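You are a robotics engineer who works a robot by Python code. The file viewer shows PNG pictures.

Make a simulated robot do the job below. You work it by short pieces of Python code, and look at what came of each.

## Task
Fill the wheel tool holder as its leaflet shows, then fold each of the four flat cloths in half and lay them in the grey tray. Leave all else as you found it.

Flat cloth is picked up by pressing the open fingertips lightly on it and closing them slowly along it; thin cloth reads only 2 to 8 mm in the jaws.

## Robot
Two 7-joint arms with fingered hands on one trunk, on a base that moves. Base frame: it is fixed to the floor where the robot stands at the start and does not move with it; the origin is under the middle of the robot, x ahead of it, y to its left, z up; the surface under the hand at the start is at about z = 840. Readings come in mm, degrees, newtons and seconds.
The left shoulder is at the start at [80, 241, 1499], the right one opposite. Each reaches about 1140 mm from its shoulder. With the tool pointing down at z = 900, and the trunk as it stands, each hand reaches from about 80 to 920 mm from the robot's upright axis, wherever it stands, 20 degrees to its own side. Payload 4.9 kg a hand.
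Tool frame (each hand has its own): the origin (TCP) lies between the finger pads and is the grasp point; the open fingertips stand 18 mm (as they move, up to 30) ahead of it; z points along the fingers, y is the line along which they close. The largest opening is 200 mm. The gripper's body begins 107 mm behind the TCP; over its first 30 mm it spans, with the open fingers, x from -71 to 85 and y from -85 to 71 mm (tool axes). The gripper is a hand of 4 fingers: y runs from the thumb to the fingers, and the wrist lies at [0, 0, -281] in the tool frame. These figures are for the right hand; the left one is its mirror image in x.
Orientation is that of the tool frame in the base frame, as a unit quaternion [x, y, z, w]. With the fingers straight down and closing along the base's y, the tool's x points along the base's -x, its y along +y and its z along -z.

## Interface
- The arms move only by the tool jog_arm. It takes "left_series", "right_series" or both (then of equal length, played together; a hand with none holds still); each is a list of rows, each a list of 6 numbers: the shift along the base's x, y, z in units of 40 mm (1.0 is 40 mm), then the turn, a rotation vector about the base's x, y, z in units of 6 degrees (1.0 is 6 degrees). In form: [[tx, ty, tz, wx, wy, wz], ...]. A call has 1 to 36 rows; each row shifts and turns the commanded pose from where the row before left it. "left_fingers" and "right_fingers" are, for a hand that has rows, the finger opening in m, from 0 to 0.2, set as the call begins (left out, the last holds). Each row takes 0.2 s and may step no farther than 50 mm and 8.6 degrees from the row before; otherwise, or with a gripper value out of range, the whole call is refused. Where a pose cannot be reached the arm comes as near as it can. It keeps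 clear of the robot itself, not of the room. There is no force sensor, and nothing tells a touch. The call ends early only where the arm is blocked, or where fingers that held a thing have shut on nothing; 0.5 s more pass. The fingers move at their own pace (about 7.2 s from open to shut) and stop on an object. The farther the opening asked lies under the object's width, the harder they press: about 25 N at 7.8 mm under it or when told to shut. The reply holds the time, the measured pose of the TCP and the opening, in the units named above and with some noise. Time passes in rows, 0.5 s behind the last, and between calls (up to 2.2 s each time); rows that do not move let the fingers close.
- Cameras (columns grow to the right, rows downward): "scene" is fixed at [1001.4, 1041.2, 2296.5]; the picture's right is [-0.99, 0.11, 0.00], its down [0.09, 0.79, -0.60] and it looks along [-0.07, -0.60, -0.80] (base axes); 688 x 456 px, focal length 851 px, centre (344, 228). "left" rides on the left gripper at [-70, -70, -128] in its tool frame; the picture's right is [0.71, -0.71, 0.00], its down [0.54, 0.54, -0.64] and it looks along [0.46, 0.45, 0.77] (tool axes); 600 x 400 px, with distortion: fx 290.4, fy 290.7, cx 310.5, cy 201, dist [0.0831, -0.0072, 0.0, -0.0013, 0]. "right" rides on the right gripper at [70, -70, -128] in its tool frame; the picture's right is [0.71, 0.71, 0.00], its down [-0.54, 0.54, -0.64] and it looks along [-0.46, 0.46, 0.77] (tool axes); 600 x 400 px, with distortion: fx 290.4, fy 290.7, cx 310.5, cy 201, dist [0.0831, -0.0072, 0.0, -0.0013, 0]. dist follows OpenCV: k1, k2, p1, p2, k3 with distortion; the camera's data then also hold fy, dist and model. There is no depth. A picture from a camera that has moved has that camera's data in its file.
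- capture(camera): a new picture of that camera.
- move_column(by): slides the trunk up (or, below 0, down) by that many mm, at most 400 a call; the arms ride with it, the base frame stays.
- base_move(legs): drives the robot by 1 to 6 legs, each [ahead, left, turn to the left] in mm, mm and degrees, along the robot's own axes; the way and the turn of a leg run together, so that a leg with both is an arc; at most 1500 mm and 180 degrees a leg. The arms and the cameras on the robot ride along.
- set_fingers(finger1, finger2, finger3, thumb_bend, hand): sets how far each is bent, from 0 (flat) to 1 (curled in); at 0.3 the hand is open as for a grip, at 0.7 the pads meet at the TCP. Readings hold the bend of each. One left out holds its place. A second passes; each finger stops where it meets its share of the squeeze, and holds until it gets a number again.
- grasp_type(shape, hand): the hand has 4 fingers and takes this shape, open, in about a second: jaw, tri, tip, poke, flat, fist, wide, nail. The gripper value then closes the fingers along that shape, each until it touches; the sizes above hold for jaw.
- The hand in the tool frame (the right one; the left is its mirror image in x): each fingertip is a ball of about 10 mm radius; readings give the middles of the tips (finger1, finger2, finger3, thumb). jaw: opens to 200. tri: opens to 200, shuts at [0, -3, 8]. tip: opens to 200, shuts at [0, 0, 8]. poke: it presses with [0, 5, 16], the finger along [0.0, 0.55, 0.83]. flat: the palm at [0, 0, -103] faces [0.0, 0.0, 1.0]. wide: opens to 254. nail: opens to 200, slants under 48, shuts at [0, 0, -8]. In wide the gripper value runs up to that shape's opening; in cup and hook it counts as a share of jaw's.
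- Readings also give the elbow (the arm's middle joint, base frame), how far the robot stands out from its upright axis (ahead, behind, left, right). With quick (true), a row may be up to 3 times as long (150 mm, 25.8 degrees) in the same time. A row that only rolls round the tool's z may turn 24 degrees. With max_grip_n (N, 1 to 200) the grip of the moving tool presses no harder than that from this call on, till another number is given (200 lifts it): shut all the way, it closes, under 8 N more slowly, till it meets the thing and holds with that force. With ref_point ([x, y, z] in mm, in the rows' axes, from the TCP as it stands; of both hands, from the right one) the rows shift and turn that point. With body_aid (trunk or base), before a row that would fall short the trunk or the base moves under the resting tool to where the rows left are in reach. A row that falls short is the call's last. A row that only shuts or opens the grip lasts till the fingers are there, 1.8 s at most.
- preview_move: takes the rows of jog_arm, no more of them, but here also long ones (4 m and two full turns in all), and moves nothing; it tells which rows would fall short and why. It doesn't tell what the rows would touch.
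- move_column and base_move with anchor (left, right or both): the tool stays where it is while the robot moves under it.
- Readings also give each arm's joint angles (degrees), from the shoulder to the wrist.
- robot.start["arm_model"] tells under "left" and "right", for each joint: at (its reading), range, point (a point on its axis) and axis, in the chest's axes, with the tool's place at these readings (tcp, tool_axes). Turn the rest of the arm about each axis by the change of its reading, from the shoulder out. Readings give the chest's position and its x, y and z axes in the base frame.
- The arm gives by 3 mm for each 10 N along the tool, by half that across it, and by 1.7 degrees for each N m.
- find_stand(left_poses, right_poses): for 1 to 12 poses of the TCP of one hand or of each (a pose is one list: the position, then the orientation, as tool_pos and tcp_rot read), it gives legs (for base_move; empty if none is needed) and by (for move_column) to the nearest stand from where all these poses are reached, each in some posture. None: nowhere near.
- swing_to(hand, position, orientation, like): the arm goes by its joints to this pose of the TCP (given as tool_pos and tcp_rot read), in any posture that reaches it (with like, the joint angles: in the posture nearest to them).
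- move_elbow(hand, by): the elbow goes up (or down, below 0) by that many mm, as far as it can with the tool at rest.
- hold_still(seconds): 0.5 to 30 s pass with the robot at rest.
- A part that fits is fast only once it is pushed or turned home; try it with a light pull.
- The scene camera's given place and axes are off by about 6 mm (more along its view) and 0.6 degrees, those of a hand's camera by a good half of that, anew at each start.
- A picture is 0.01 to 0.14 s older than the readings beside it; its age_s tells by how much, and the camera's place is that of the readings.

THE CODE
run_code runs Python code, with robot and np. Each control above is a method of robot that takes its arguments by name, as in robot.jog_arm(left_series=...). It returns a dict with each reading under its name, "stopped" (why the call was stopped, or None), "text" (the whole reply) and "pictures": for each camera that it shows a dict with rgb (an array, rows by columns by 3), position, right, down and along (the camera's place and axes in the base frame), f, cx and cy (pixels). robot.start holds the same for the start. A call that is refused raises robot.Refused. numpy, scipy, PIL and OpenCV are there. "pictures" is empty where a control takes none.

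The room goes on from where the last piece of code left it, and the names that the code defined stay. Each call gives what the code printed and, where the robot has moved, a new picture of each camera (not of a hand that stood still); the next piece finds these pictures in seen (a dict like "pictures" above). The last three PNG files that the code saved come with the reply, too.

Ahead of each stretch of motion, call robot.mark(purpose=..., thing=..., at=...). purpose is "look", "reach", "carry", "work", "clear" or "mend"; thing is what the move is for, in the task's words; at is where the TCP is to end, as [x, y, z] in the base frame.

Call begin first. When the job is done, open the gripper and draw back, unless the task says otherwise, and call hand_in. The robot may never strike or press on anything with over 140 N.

Request:
begin()

```text
The code runs in /workdir/runs/start0.
time_s: 0.0
left_tool_pos: [726.2, 364.4, 991.4]
left_tcp_rot: [0.001, 1.0, 0.001, 0.0]
left_opening: 199.9
left_shape: jaw
left_bend: [0.3, 0.3, 0.3, 0.3]
left_fingertips: [[-110.2, 0.2, 8.1], [0.0, 109.9, 7.5], [109.3, -0.1, 7.7], [1.2, -110.3, 8.0]]
left_joint angles: [-30.7, 52.7, 74.8, 85.3, -50.9, -98.9, 43.8]
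left_elbow: [412.0, 90.0, 1236.0]
right_tool_pos: [684.3, -250.2, 972.8]
right_tcp_rot: [0.0, 1.0, 0.0, -0.001]
right_opening: 199.9
right_shape: jaw
right_bend: [0.3, 0.3, 0.3, 0.3]
right_fingertips: [[108.9, 0.1, 7.8], [-0.4, 108.9, 7.9], [-109.2, 0.2, 7.6], [0.0, -109.9, 8.5]]
right_joint angles: [49.9, 51.2, -82.8, 94.4, 51.3, -98.2, -51.0]
right_elbow: [338.0, -484.0, 1223.0]
trunk travel left (down, up): [-517.0, 323.0]
robot x, y, heading: [0.2, 2.1, 0.2]
stands out: [850.0, 300.0, 480.0, 580.0]
chest position: [7.5, -1.4, 1498.6]
chest axes: [[1.0, -0.0001, -0.005], [0.0001, 1.0, 0.0009], [0.005, -0.0009, 1.0]]
at 0 s; pictures: scene, right, left
```

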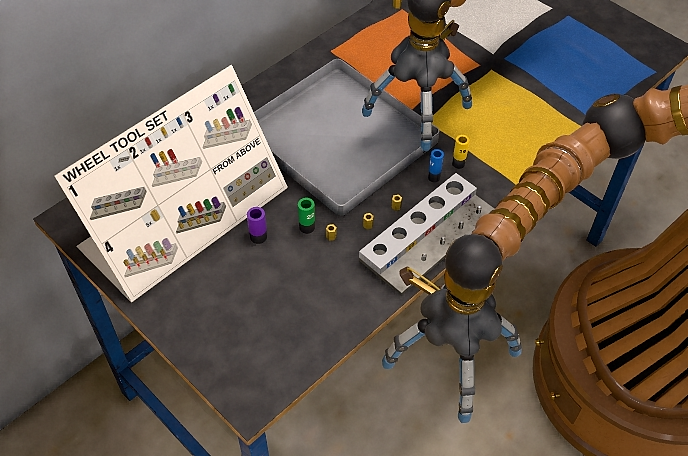

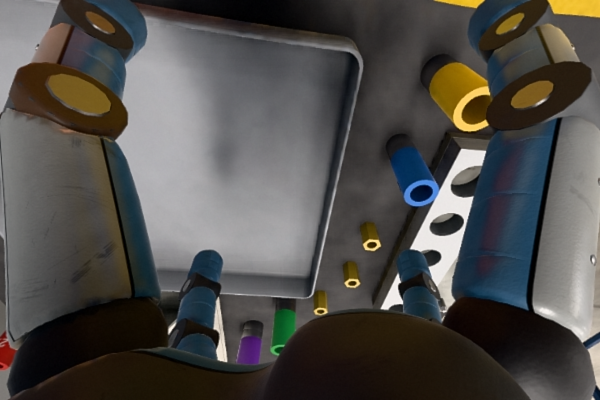

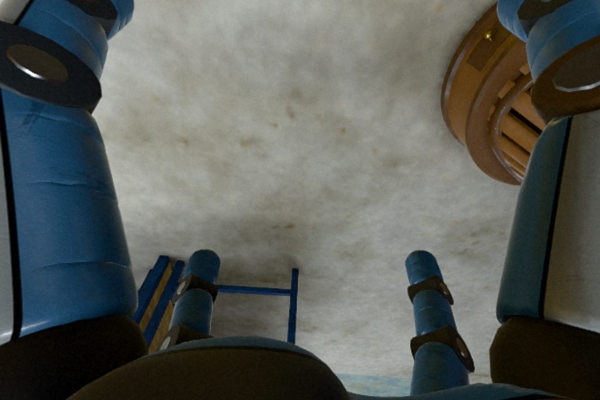

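```python
from PIL import Image
import cv2
S=robot.start
print(S.keys())
for k,v in S['pictures'].items():
    print(k,{a:(b if a!='rgb' else b.shape) for a,b in v.items()})
print(S['arm_model'])
def crop(p,x0,y0,x1,y1,s,name):
    im=Image.fromarray(p['rgb'] if isinstance(p,dict) else p).crop((x0,y0,x1,y1))
    im=im.resize((int((x1-x0)*s),int((y1-y0)*s)),Image.LANCZOS); im.save(name)
sc=S['pictures']['scene']
crop(sc,40,50,300,310,5,'a.png')
crop(sc,230,110,520,310,5,'b.png')
crop(sc,0,0,688,456,2,'c.png')
```

```text
dict_keys(['stopped', 'text', 'time_s', 'left_tool_pos', 'left_tcp_rot', 'left_opening', 'left_shape', 'left_bend', 'left_fingertips', 'left_joint angles', 'left_elbow', 'right_tool_pos', 'right_tcp_rot', 'right_opening', 'right_shape', 'right_bend', 'right_fingertips', 'right_joint angles', 'right_elbow', 'trunk travel left (down, up)', 'robot x, y, heading', 'stands out', 'chest position', 'chest axes', 'pictures', 'arm_model'])
scene {'position': array([1001.4, 1041.2, 2296.5]), 'right': array([-0.9936,  0.1134,  0.    ]), 'down': array([ 0.0907,  0.7946, -0.6003]), 'along': array([-0.0681, -0.5965, -0.7998]), 'f': 850.9, 'cx': 344.0, 'cy': 228.0, 'age_s': 0.058, 'rgb': (456, 688, 3)}
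right {'position': array([ 614.8, -320.1, 1100.7]), 'right': array([-0.7079,  0.7063,  0.0011]), 'down': array([0.5419, 0.5421, 0.6423]), 'along': array([ 0.453 ,  0.4553, -0.7665]), 'f': 290.4, 'cx': 310.5, 'cy': 201.0, 'fy': 290.7, 'dist': array([ 0.0831, -0.0072,  0.    , -0.0013,  0.    ]), 'model': 'radial', 'age_s': 0.033, 'rgb': (400, 600, 3)}
left {'position': array([ 795.2,  294.9, 1119.5]), 'right': array([-7.072e-01, -7.070e-01,  1.000e-04]), 'down': array([-0.5409,  0.541 ,  0.644 ]), 'along': array([-0.4554,  0.4553, -0.765 ]), 'f': 290.4, 'cx': 310.5, 'cy': 201.0, 'fy': 290.7, 'dist': array([ 0.0831, -0.0072,  0.    , -0.0013,  0.    ]), 'model': 'radial', 'age_s': 0.023, 'rgb': (400, 600, 3)}
{'left': {'at': [-30.7, 52.69, 74.85, 85.27, -50.86, -98.86, 43.76], 'range': [[-107.0, 107.0], [-66.0, 124.0], [-147.0, 147.0], [2.0, 147.0], [-164.0, 164.0], [-115.0, 115.0], [-172.0, 172.0]], 'point': [[72.0, 242.4, 110.6], [72.5, 242.3, 0.3], [164.7, 187.8, -80.5], [405.7, 91.5, -260.3], [522.1, 166.4, -264.8], [713.6, 366.6, -219.9], [714.3, 366.5, -289.9]], 'axis': [[-0.005, 0.0009, 1.0], [-0.5105, -0.8598, -0.0017], [-0.6869, 0.4067, 0.6023], [0.3657, -0.5227, 0.7701], [-0.6825, -0.7132, -0.16], [0.7217, -0.6922, 0.0071], [-0.0093, 0.0005, 1.0]], 'slides': [False, False, False, False, False, False, False], 'tcp': [716.3, 366.4, -500.6], 'tool_axes': [[-1.0, 0.0008, -0.0093], [0.0008, 1.0, -0.0005], [0.0093, -0.0005, -1.0]]}, 'right': {'at': [49.91, 51.24, -82.85, 94.44, 51.28, -98.19, -50.95], 'range': [[-107.0, 107.0], [-66.0, 124.0], [-147.0, 147.0], [2.0, 147.0], [-164.0, 164.0], [-115.0, 115.0], [-172.0, 172.0]], 'point': [[72.0, -239.4, 111.1], [72.5, -239.5, 0.7], [140.3, -319.7, -82.8], [331.9, -482.6, -273.7], [456.7, -423.0, -279.5], [672.1, -247.9, -237.8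], [672.7, -247.9, -307.8]], 'axis': [[0.005, -0.0009, -1.0], [-0.7651, -0.6439, -0.0032], [0.5052, -0.5972, -0.623], [0.3009, -0.5547, 0.7758], [0.7673, 0.6239, 0.1485], [0.6301, -0.7765, 0.0067], [0.0089, -0.0013, -1.0]], 'slides': [False, False, False, False, False, False, False], 'tcp': [674.6, -248.2, -518.5], 'tool_axes': [[-1.0, -0.0003, -0.0089], [-0.0003, 1.0, -0.0013], [0.0089, -0.0013, -1.0]]}}
at 0 s; pictures: a.png, b.png, c.png
```

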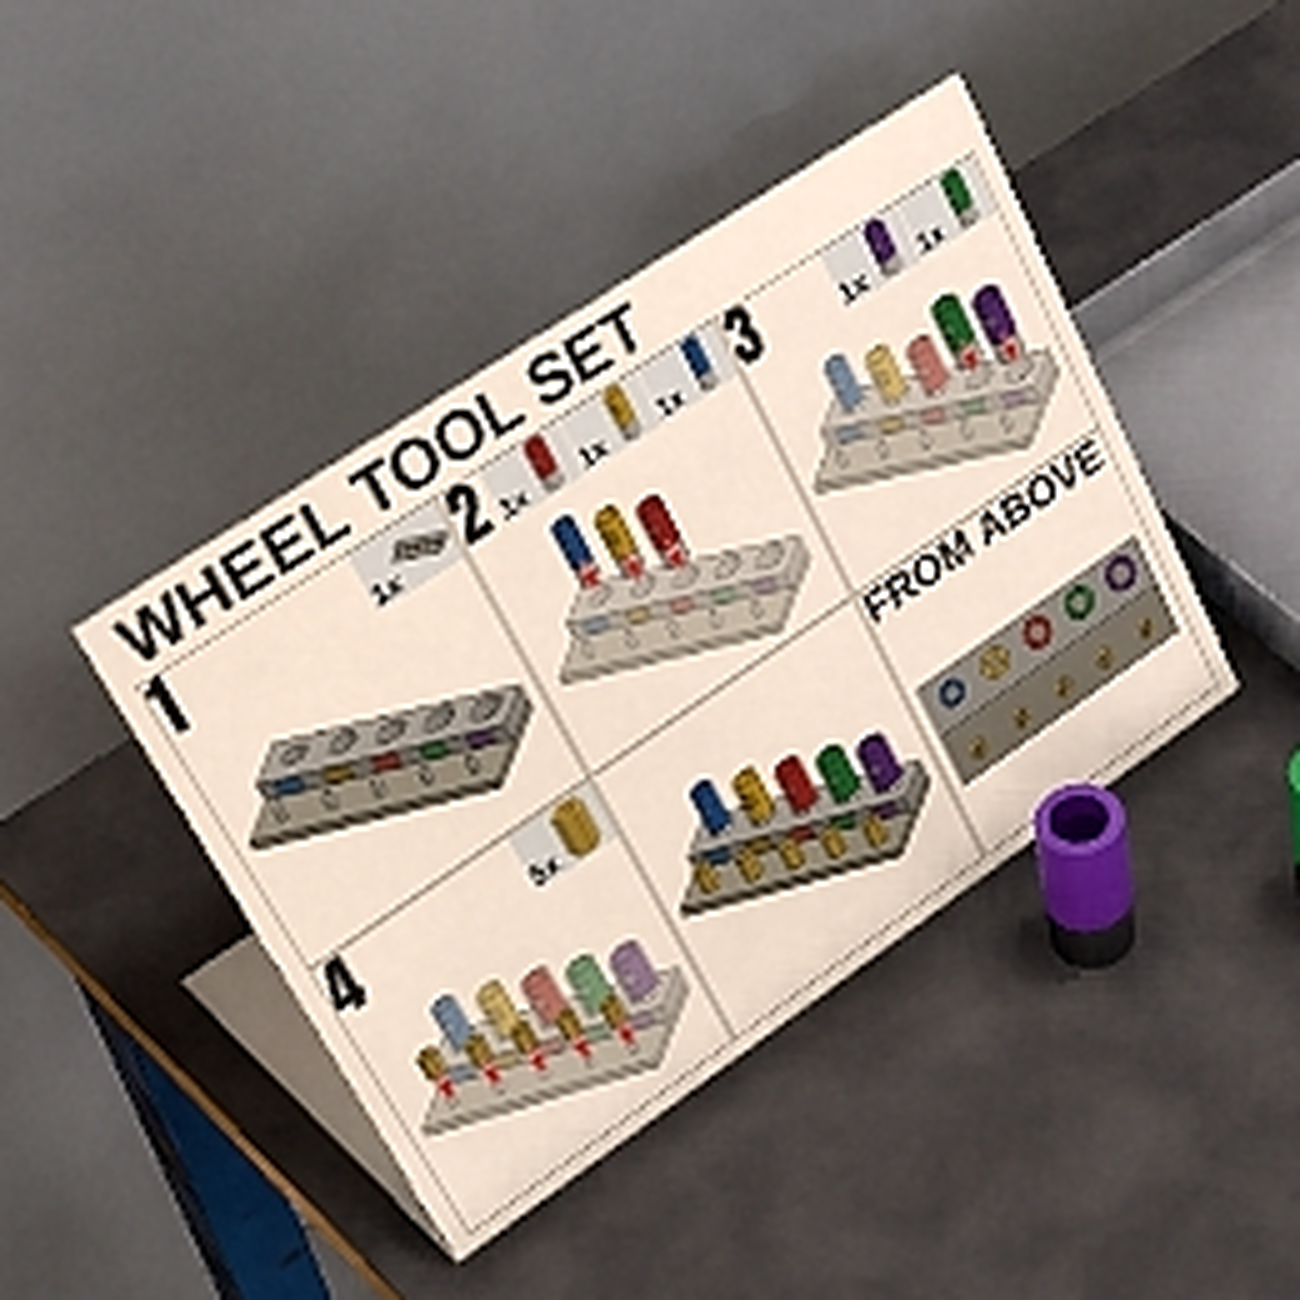

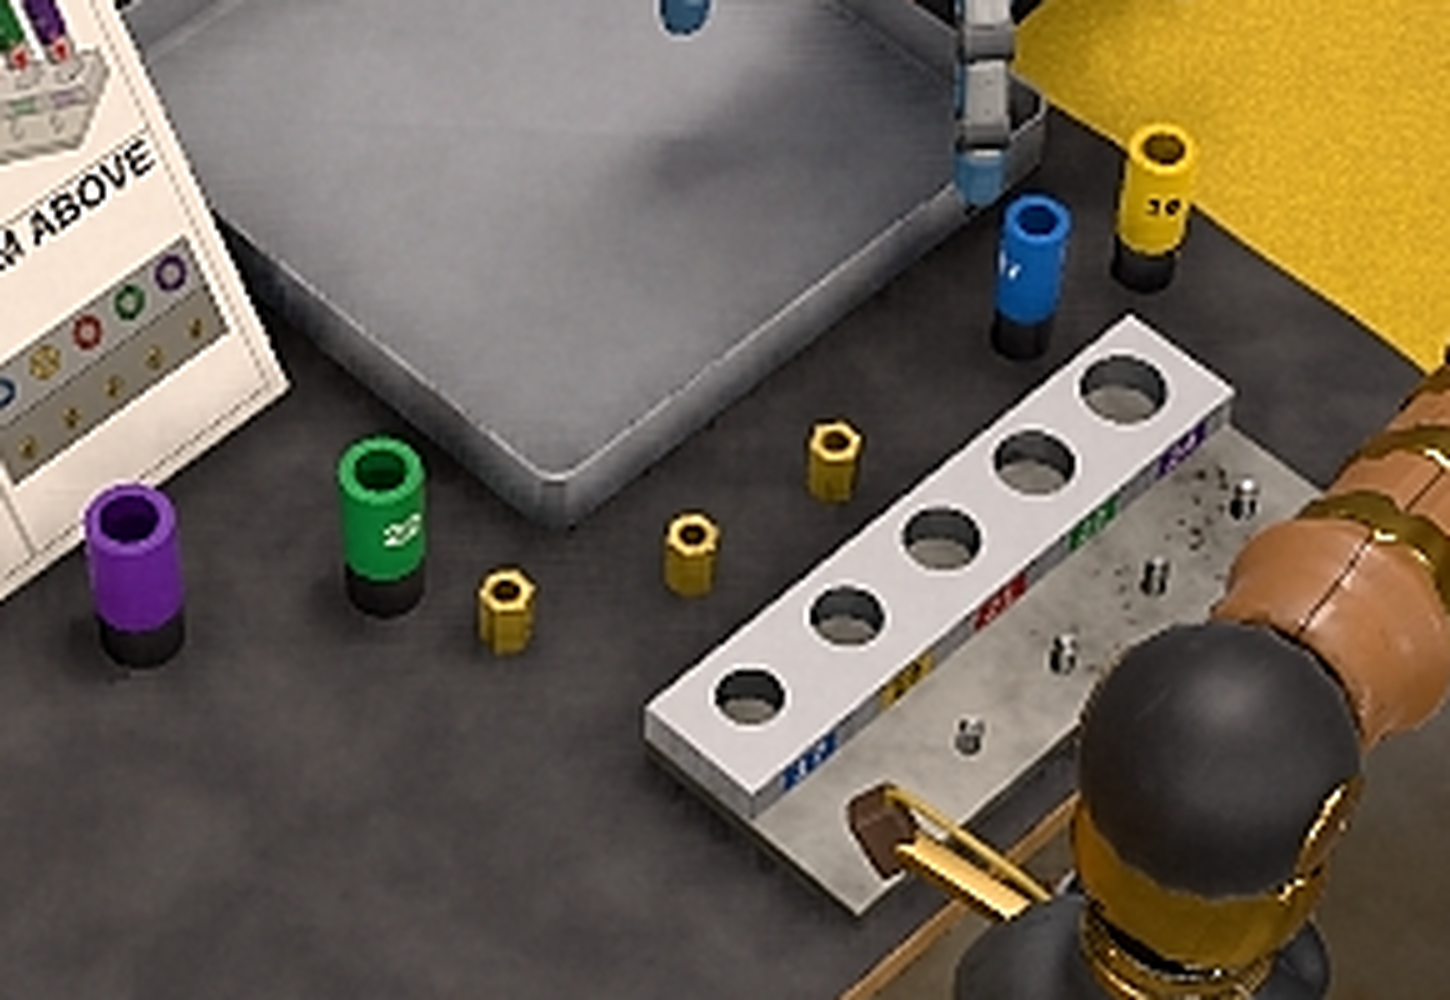

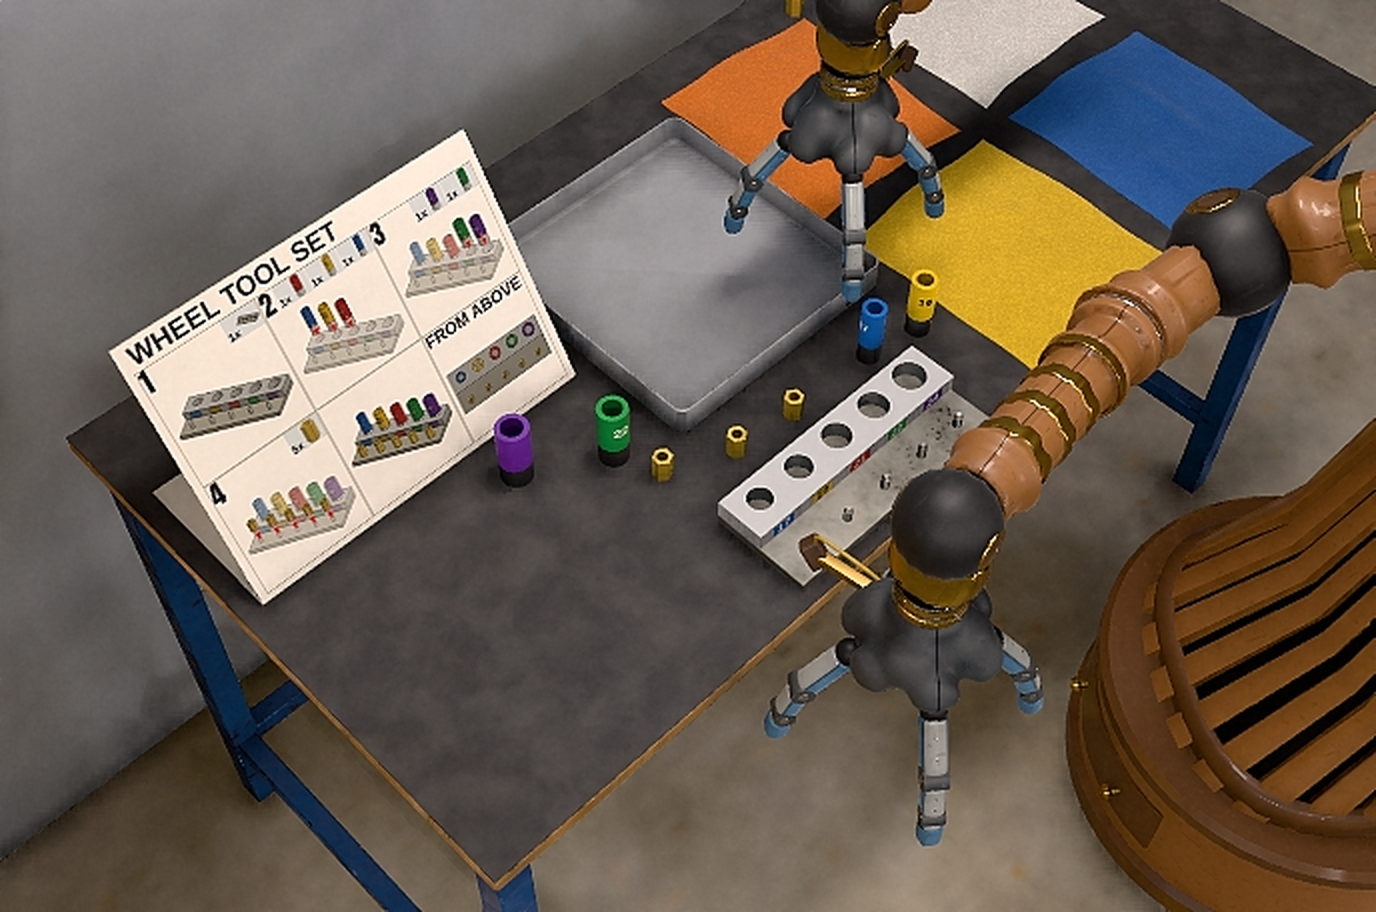

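```python
from scipy.spatial.transform import Rotation as R
def K(p):
    return np.array([[p['f'],0,p['cx']],[0,p.get('fy',p['f']),p['cy']],[0,0,1.]])
def Rc(p): return np.array([p['right'],p['down'],p['along']],float)
def ray(p,u,v):
    d=p.get('dist',None)
    pt=cv2.undistortPointsIter(np.array([[[u,v]]],float),K(p),None if d is None else np.array(d,float),None,None,(3,100,1e-9))[0,0]
    r=Rc(p).T@np.array([pt[0],pt[1],1.]); return r/np.linalg.norm(r)
def onz(p,u,v,z):
    r=ray(p,u,v); o=np.array(p['position'],float); return o+r*(z-o[2])/r[2]
def proj(p,X):
    X=np.atleast_2d(np.array(X,float)); c=(X-np.array(p['position']))@Rc(p).T
    x=c[:,0]/c[:,2]; y=c[:,1]/c[:,2]
    d=p.get('dist',None)
    if d is not None:
        k1,k2,p1,p2,k3=d; r2=x*x+y*y; f=1+k1*r2+k2*r2**2+k3*r2**3
        x,y=x*f+2*p1*x*y+p2*(r2+2*x*x), y*f+p1*(r2+2*y*y)+2*p2*x*y
    return np.stack([x*p['f']+p['cx'],y*p.get('fy',p['f'])+p['cy']],1)
def tri(obs):
    A=np.zeros((3,3));b=np.zeros(3)
    for p,u,v in obs:
        r=ray(p,u,v);M=np.eye(3)-np.outer(r,r);A+=M;b+=M@np.array(p['position'])
    X=np.linalg.solve(A,b)
    return X,[np.round(proj(p,X)[0]-[u,v],1) for p,u,v in obs]
np.set_printoptions(precision=1,suppress=True)
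rc=S['pictures']['right']; lc=S['pictures']['left']
for n,(u,v) in dict(c1=(248,444),c2=(34,219),edge=(688,55),edge2=(608,0),far=(370,0),ear=(440,275)).items(): print(n,onz(sc,u,v,840))
for n,a,b in [('blue',(437.3,153.5),(421,193)),('yellow',(462.3,139.5),(480,110)),('n1',(397,198),(372,244)),('n2',(368.3,217),(352,283)),('n3',(331.5,228),(321,312))]:
    print(n,tri([(sc,*a),(rc,*b)]))
print(onz(sc,397,5,840),onz(rc,5,352,890),onz(rc,5,352,0))
crop(sc,340,0,460,60,10,'a.png')
crop(rc,0,0,600,400,2.4,'b.png')
crop(rc,0,280,120,400,8,'c.png')
```

```text
c1 [1103.9  417.7  840. ]
c2 [1539.1 -145.   840. ]
edge [ -47.8 -489.4  840. ]
edge2 [  88.  -723.7  840. ]
far [ 721.6 -796.   840. ]
ear [695.1  97.3 840. ]
blue (array([ 657.5, -160.1,  922.1]), [array([1.8, 0.1]), array([-4.8,  1.8])])
yellow (array([ 597. , -193.8,  924. ]), [array([ 1.3, -0.2]), array([-5.2,  2.5])])
n1 (array([752.2, -86.9, 870.3]), [array([2.6, 0.8]), array([-4.7,  1.8])])
n2 (array([820.2, -42.4, 869.5]), [array([2.7, 1.2]), array([-4.3,  1.7])])
n3 (array([900.5, -20. , 870.7]), [array([2.9, 1.7]), array([-4.3,  2. ])])
[ 652.8 -767.2  840. ] [1251.8 -305.2  890. ] [3942.3 -242.4    0. ]
at 0 s; pictures: a.png, b.png, c.png
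```

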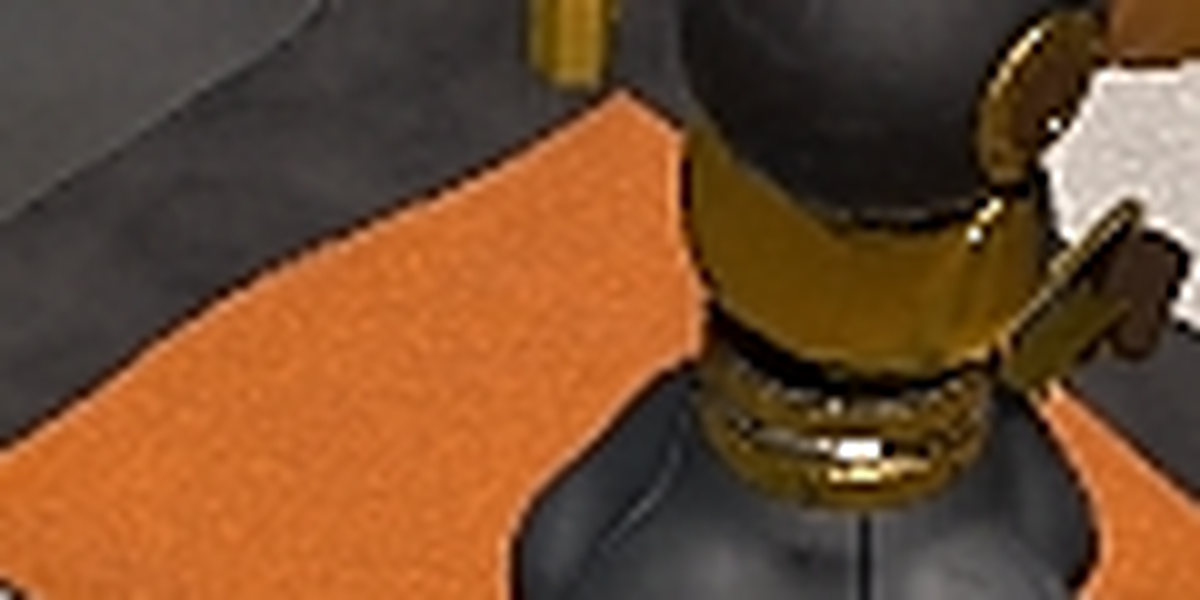

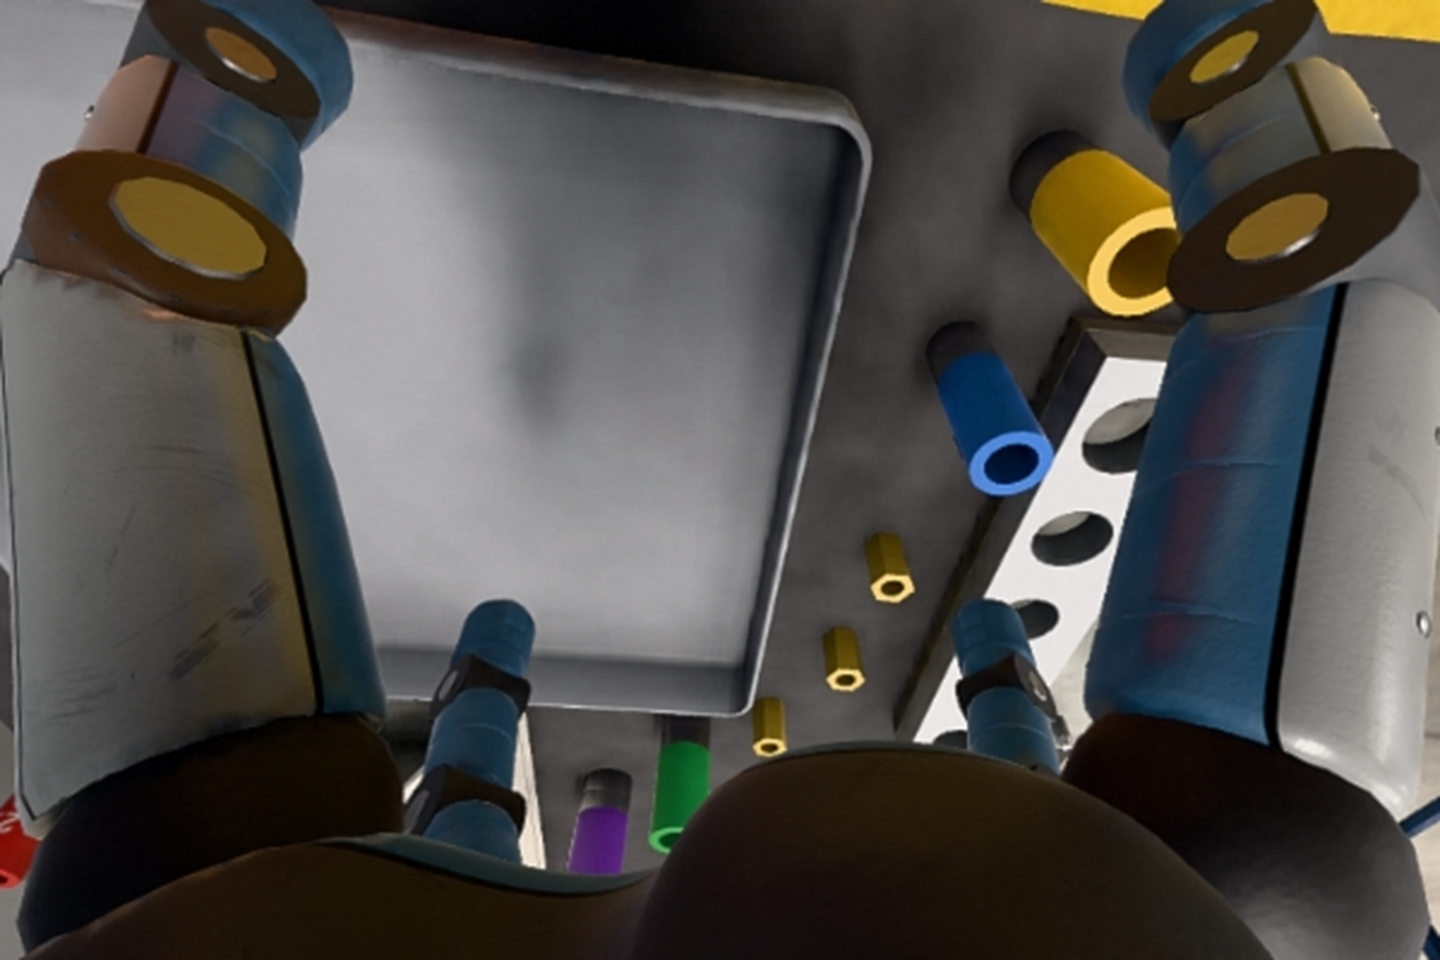

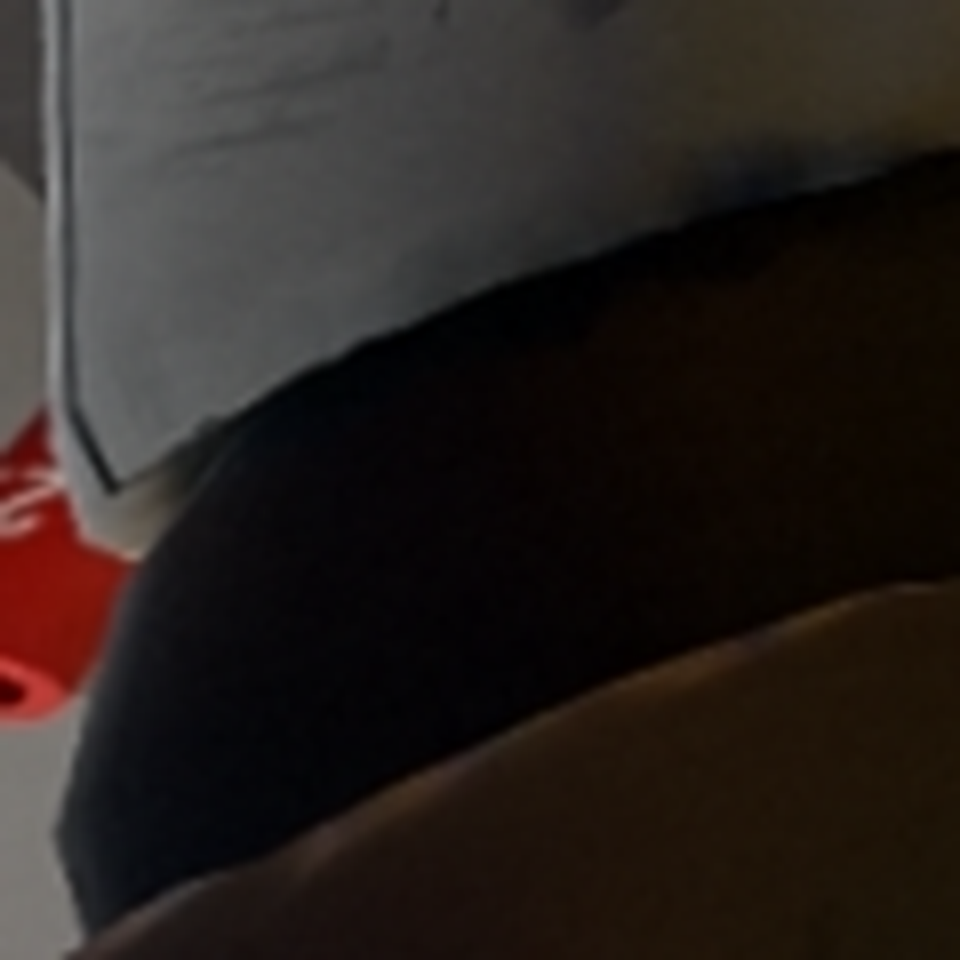

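```python
def cap(name,n=1):
    ps=[robot.capture(camera=name)['pictures'][name] for i in range(n)]
    p=dict(ps[-1]); p['rgb']=np.mean([q['rgb'].astype(float) for q in ps],0).round().astype(np.uint8)
    return p
r=robot.capture(camera='scene'); print(r['text'], r.keys())
sc0=cap('scene',6); rc0=cap('right',4); lc0=cap('left',2)
def topview(p,x0,x1,y0,y1,z,s=1.,name=None,grid=100,T=None):
    # picture: up = +x, left = +y
    W=int((y1-y0)*s);H=int((x1-x0)*s)
    yy,xx=np.meshgrid(y1-np.arange(W)/s,x1-np.arange(H)/s)
    P=np.stack([xx.ravel(),yy.ravel(),np.full(xx.size,z)],1)
    if T is not None: P=T(P)
    uv=proj(p,P).astype(np.float32)
    c=(P-np.array(p['position']))@Rc(p).T
    bad=(c[:,2]<=0)|((c[:,0]**2+c[:,1]**2)>3*c[:,2]**2)
    uv[bad]=-10
    im=cv2.remap(p['rgb'],uv[:,0].reshape(H,W),uv[:,1].reshape(H,W),cv2.INTER_CUBIC)
    if grid:
        ov=im.copy()
        for x in np.arange(np.ceil(x0/grid)*grid,x1,grid):
            v=int(round((x1-x)*s));cv2.line(ov,(0,v),(W,v),(0,255,255),1);cv2.putText(im,str(int(x)),(2,v-2),0,.45,(0,255,255),1);cv2.putText(ov,str(int(x)),(2,v-2),0,.45,(0,255,255),1)
        for y in np.arange(np.ceil(y0/grid)*grid,y1,grid):
            u=int(round((y1-y)*s));cv2.line(ov,(u,0),(u,H),(0,255,255),1);cv2.putText(im,str(int(y)),(u+2,12),0,.45,(0,255,255),1);cv2.putText(ov,str(int(y)),(u+2,12),0,.45,(0,255,255),1)
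        im=cv2.addWeighted(im,.7,ov,.3,0)
    if name: Image.fromarray(im).save(name)
    return im
topview(sc0,-200,1650,-1000,550,840,.7,'a.png')
print(onz(rc,0,366,923))
crop(sc0,40,50,300,310,5,'b.png')
```

```text
taken dict_keys(['stopped', 'text', 'taken', 'pictures'])
[1198.3 -300.8  923. ]
at 0 s; pictures: a.png, b.png
```

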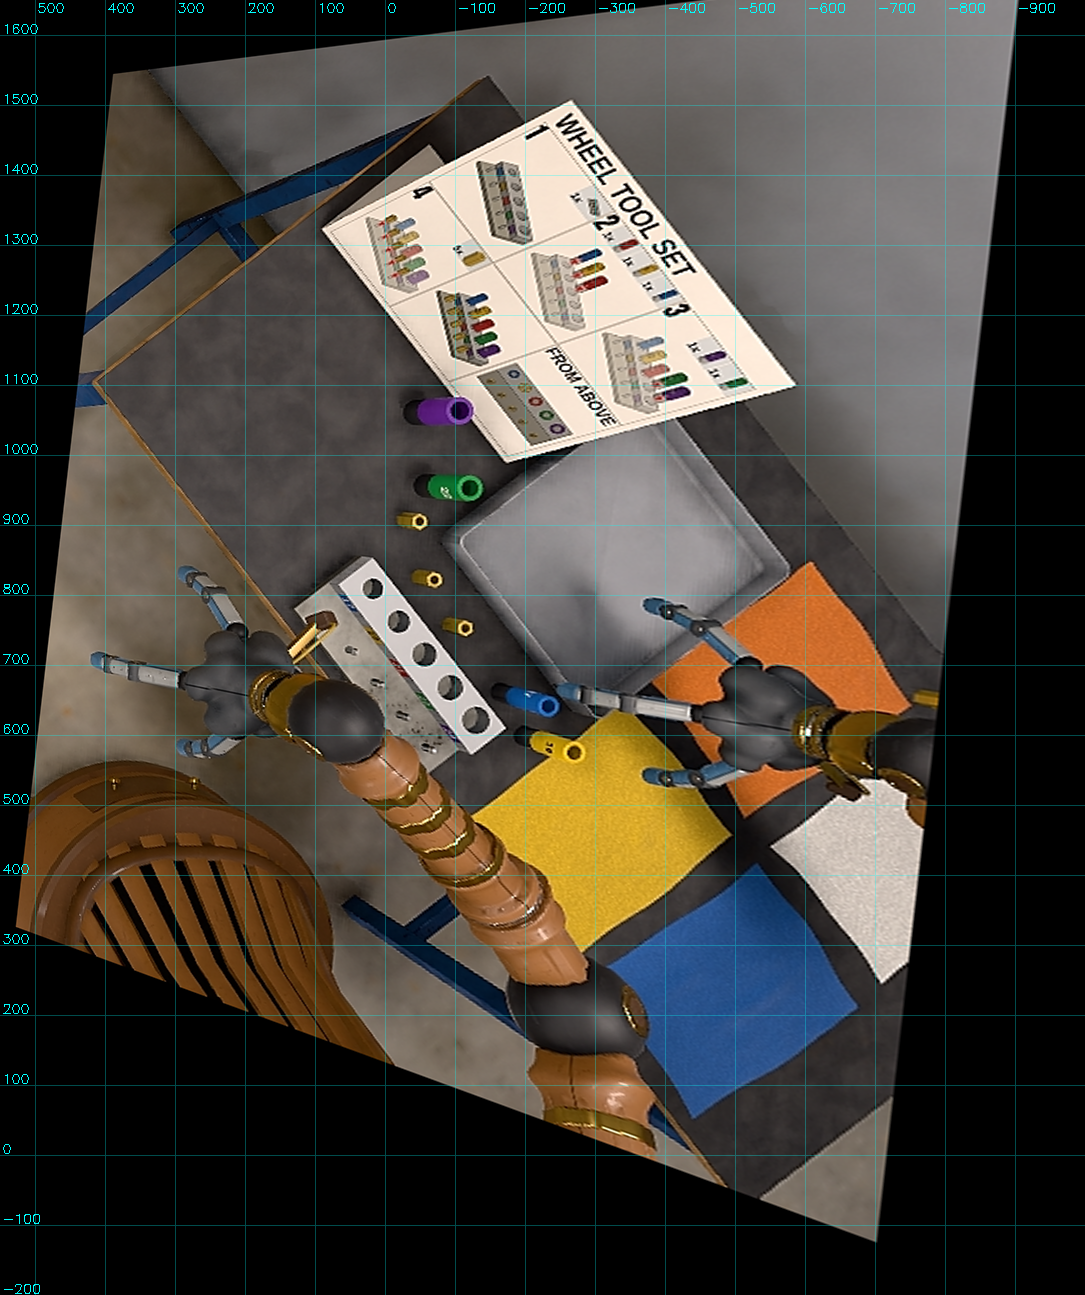

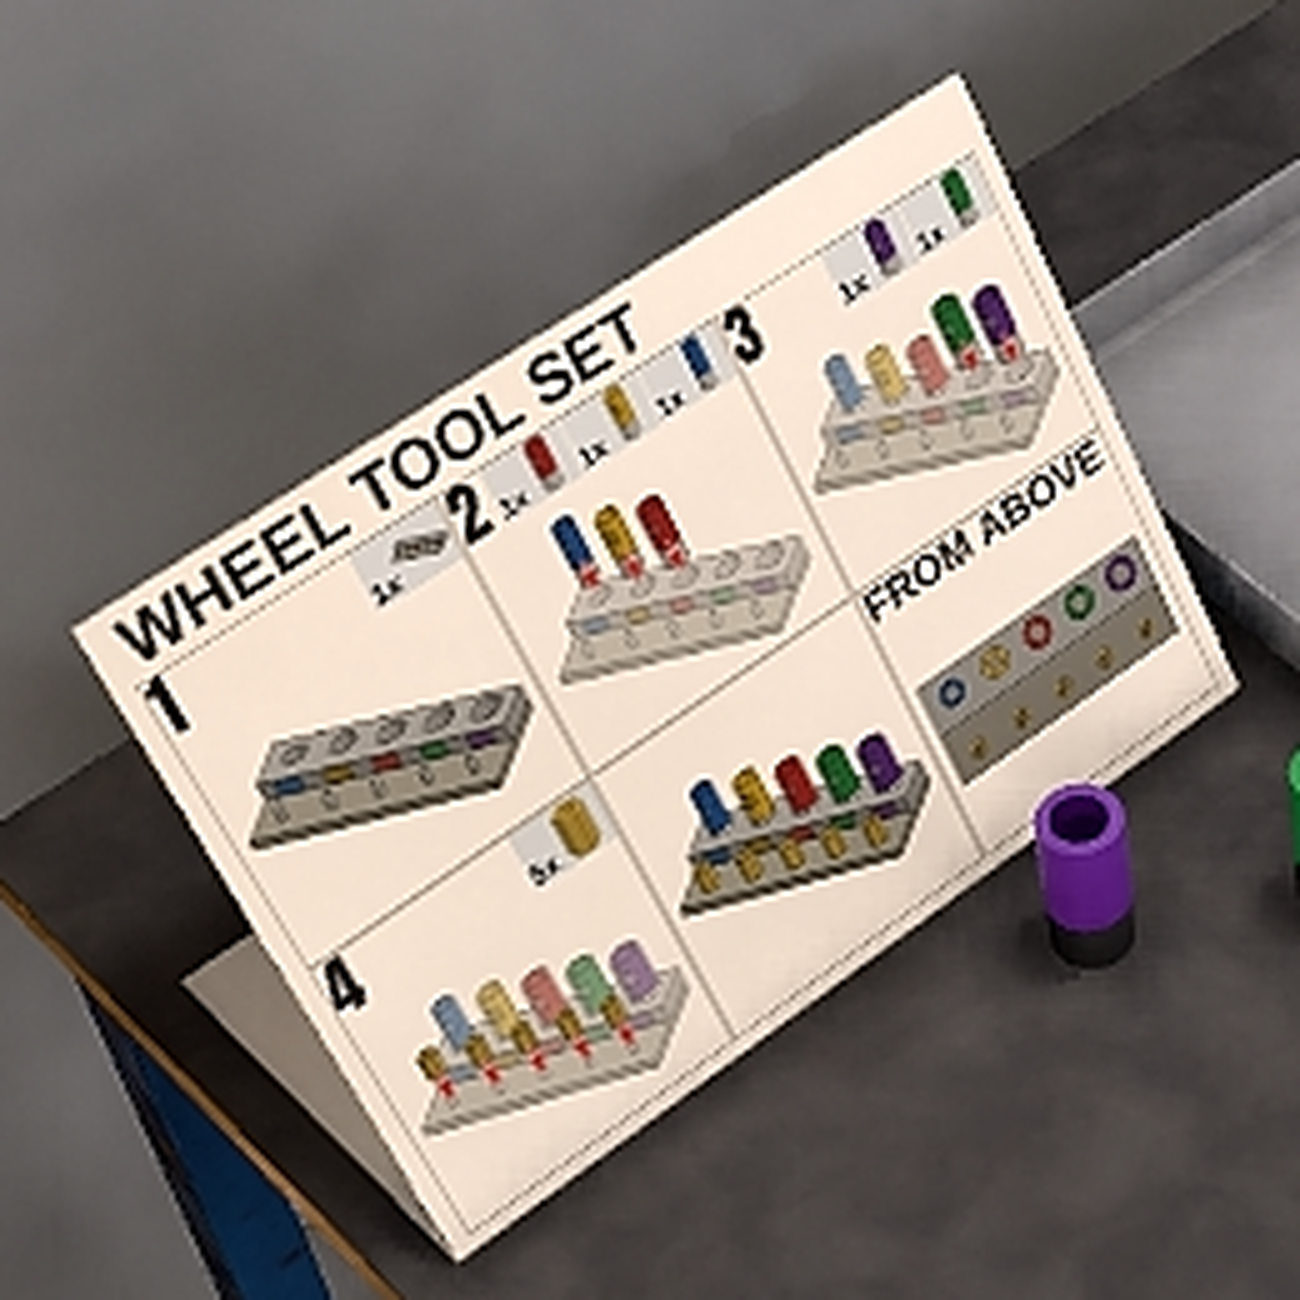

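```python
a=onz(sc0,248,444,840);b=onz(sc0,688,55,840)
l=(a-b)[:2];l/=np.linalg.norm(l);TH=np.degrees(np.arctan2(l[1],l[0]))-90;print(TH)
TH=-52.0
cs,sn=np.cos(np.radians(TH)),np.sin(np.radians(TH))
MT=np.array([[cs,-sn,0],[sn,cs,0],[0,0,1]])
def B(P): return np.array(P,float)@MT.T   # table->base
def T(P): return np.array(P,float)@MT     # base->table
for n,(u,v) in dict(c1=(248,444),c2=(34,219),edge=(688,55),edge2=(608,0),far=(370,0),lb=(132,302),rb=(288,187),back=(76.5,246.5),nut4=(397,7),purple=(258,237),green=(307,227),blue=(434,177),yellow=(459,163),n1=(396.5,207),n2=(368,226),n3=(331,238)).items(): print(n,T(onz(sc0,u,v,840)))
for z in (1050,1080,1100,1120): print(z,T(onz(sc0,55,176,z)),T(onz(sc0,232,64.5,z)))
print('wall',T(onz(sc0,0,429,0)),T(onz(sc0,70,375,0)))
print('red',T(onz(rc0,0,366,923)))
topview(sc0,250,1150,-400,1200,840,.9,'a.png',T=B)
topview(rc0,250,1150,-400,1200,840,.9,'b.png',T=B)
```

```text
-51.77663022292596
c1 [ 350.5 1127.1  840. ]
c2 [1061.9 1123.5  840. ]
edge [ 356.2 -339.   840. ]
edge2 [ 624.5 -376.2  840. ]
far [1071.5   78.5  840. ]
lb [ 741.7 1097.7  840. ]
rb [744.  672.5 840. ]
back [ 935.9 1099.5  840. ]
nut4 [1000.8   48.2  840. ]
purple [686.7 810.6 840. ]
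green [633.2 718.3 840. ]
blue [536.2 419.6 840. ]
yellow [524.2 348.1 840. ]
n1 [536.3 541.9 840. ]
n2 [543.4 623.2 840. ]
n3 [576.1 701.9 840. ]
1050 [ 941.2 1082.3 1050. ] [ 943.4  638.4 1050. ]
1080 [ 913.7 1090.7 1080. ] [ 915.7  657.4 1080. ]
1100 [ 895.3 1096.2 1100. ] [ 897.3  670.1 1100. ]
1120 [ 876.9 1101.8 1120. ] [ 878.9  682.8 1120. ]
wall [1202.9 1429.8    0. ] [1207.6 1190.2    0. ]
red [974.8 759.  923. ]
at 0 s; pictures: a.png, b.png
```

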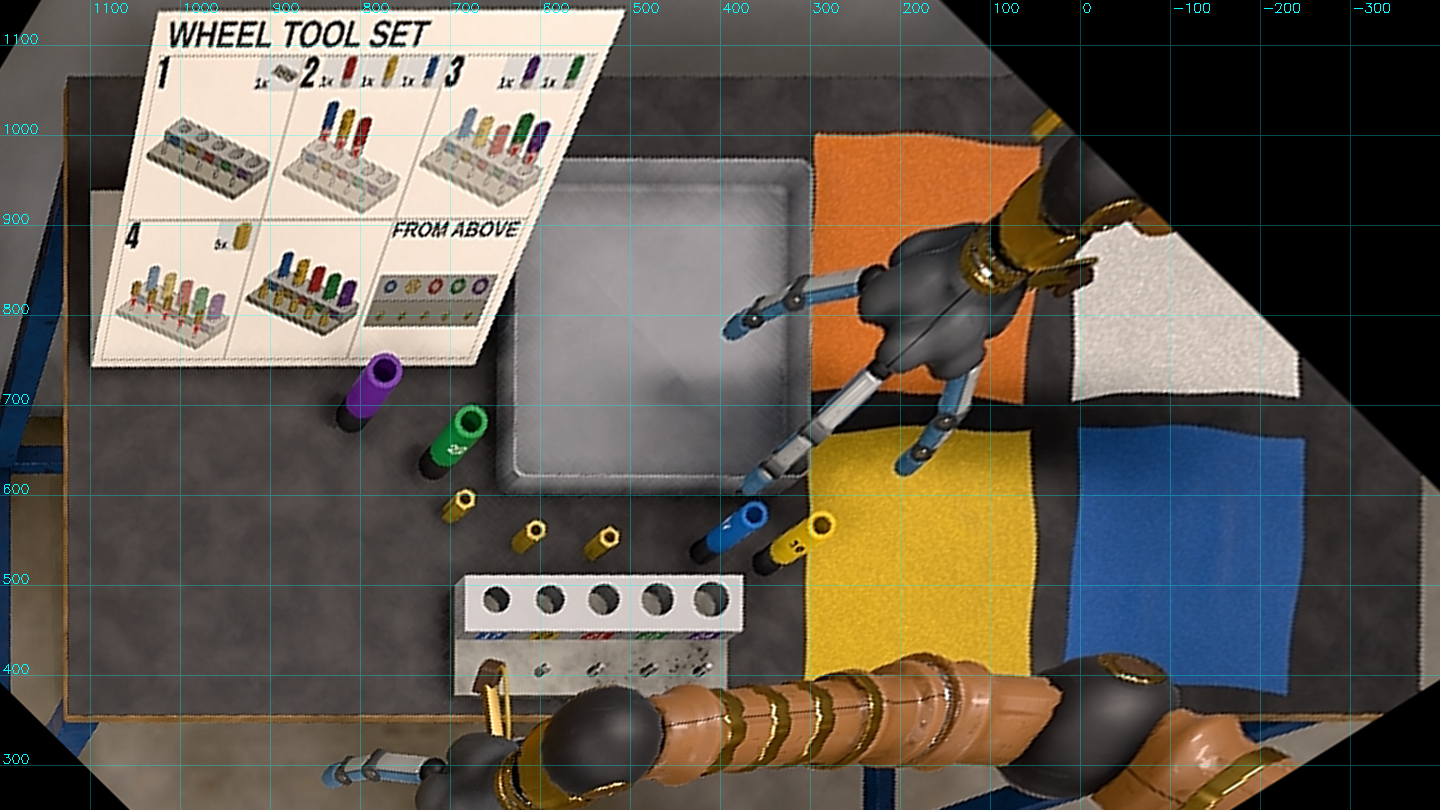

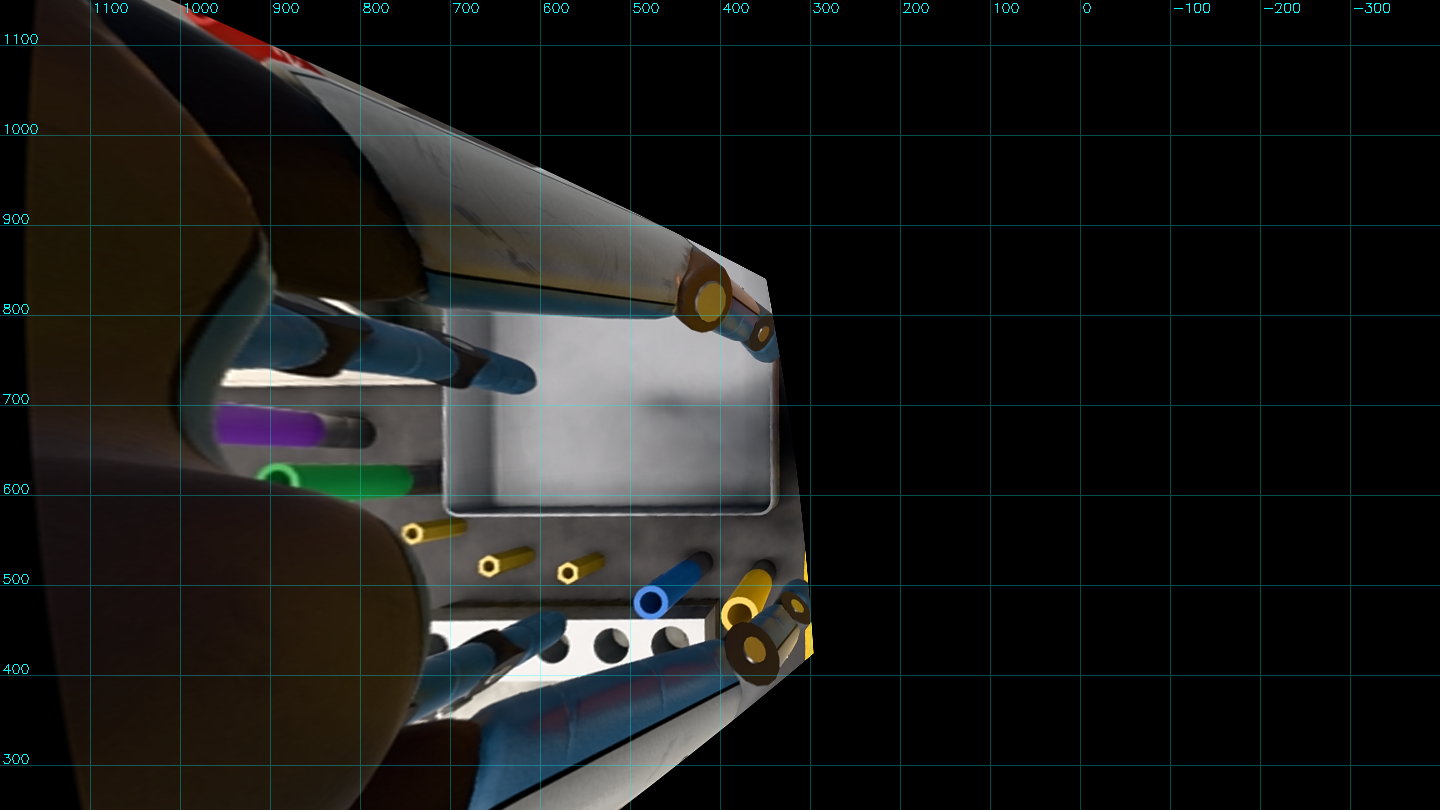

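```python
def axisdist(u,v):
    r=ray(sc0,u,v);o=sc0['position'];t=-(o[:2]@r[:2])/(r[:2]@r[:2]);P=o+t*r;return np.hypot(*P[:2]),P[2]
for uv in [(687,212),(665,232),(650,245),(612,250),(560,290),(534,360),(580,310),(590,290)]: print(uv,np.round(axisdist(*uv)))
print('leg',T(onz(sc0,595,243,0)))
crop(sc0,500,150,688,456,4,'a.png')
def quat(yawT):  # fingers down; yaw of the start orientation in table frame is +52
    return (R.from_euler('z',yawT+TH,degrees=True)*R.from_quat([0,1,0,0]))
def pose(P,yaw): return list(map(float,B(P)))+list(map(float,quat(yaw).as_quat()))
r=robot.find_stand(left_poses=[pose([975,759,910],45),pose([470,545,930],45),pose([687,810,910],45)],right_poses=[pose([536,420,910],45),pose([470,665,930],45),pose([1000,48,870],45)])
print(r['text'])
```

```text
(687, 212) [104. 752.]
(665, 232) [128. 660.]
(650, 245) [145. 596.]
(612, 250) [222. 533.]
(560, 290) [307. 307.]
(534, 360) [ 307. -100.]
(580, 310) [237. 233.]
(590, 290) [233. 339.]
leg [ 394.7 -330.8    0. ]
legs: [[525.0, 0.0, 0.0], [0.0, 0.0, -30.0]]
by: 0.0
at 0 s; pictures: scene, a.png
```

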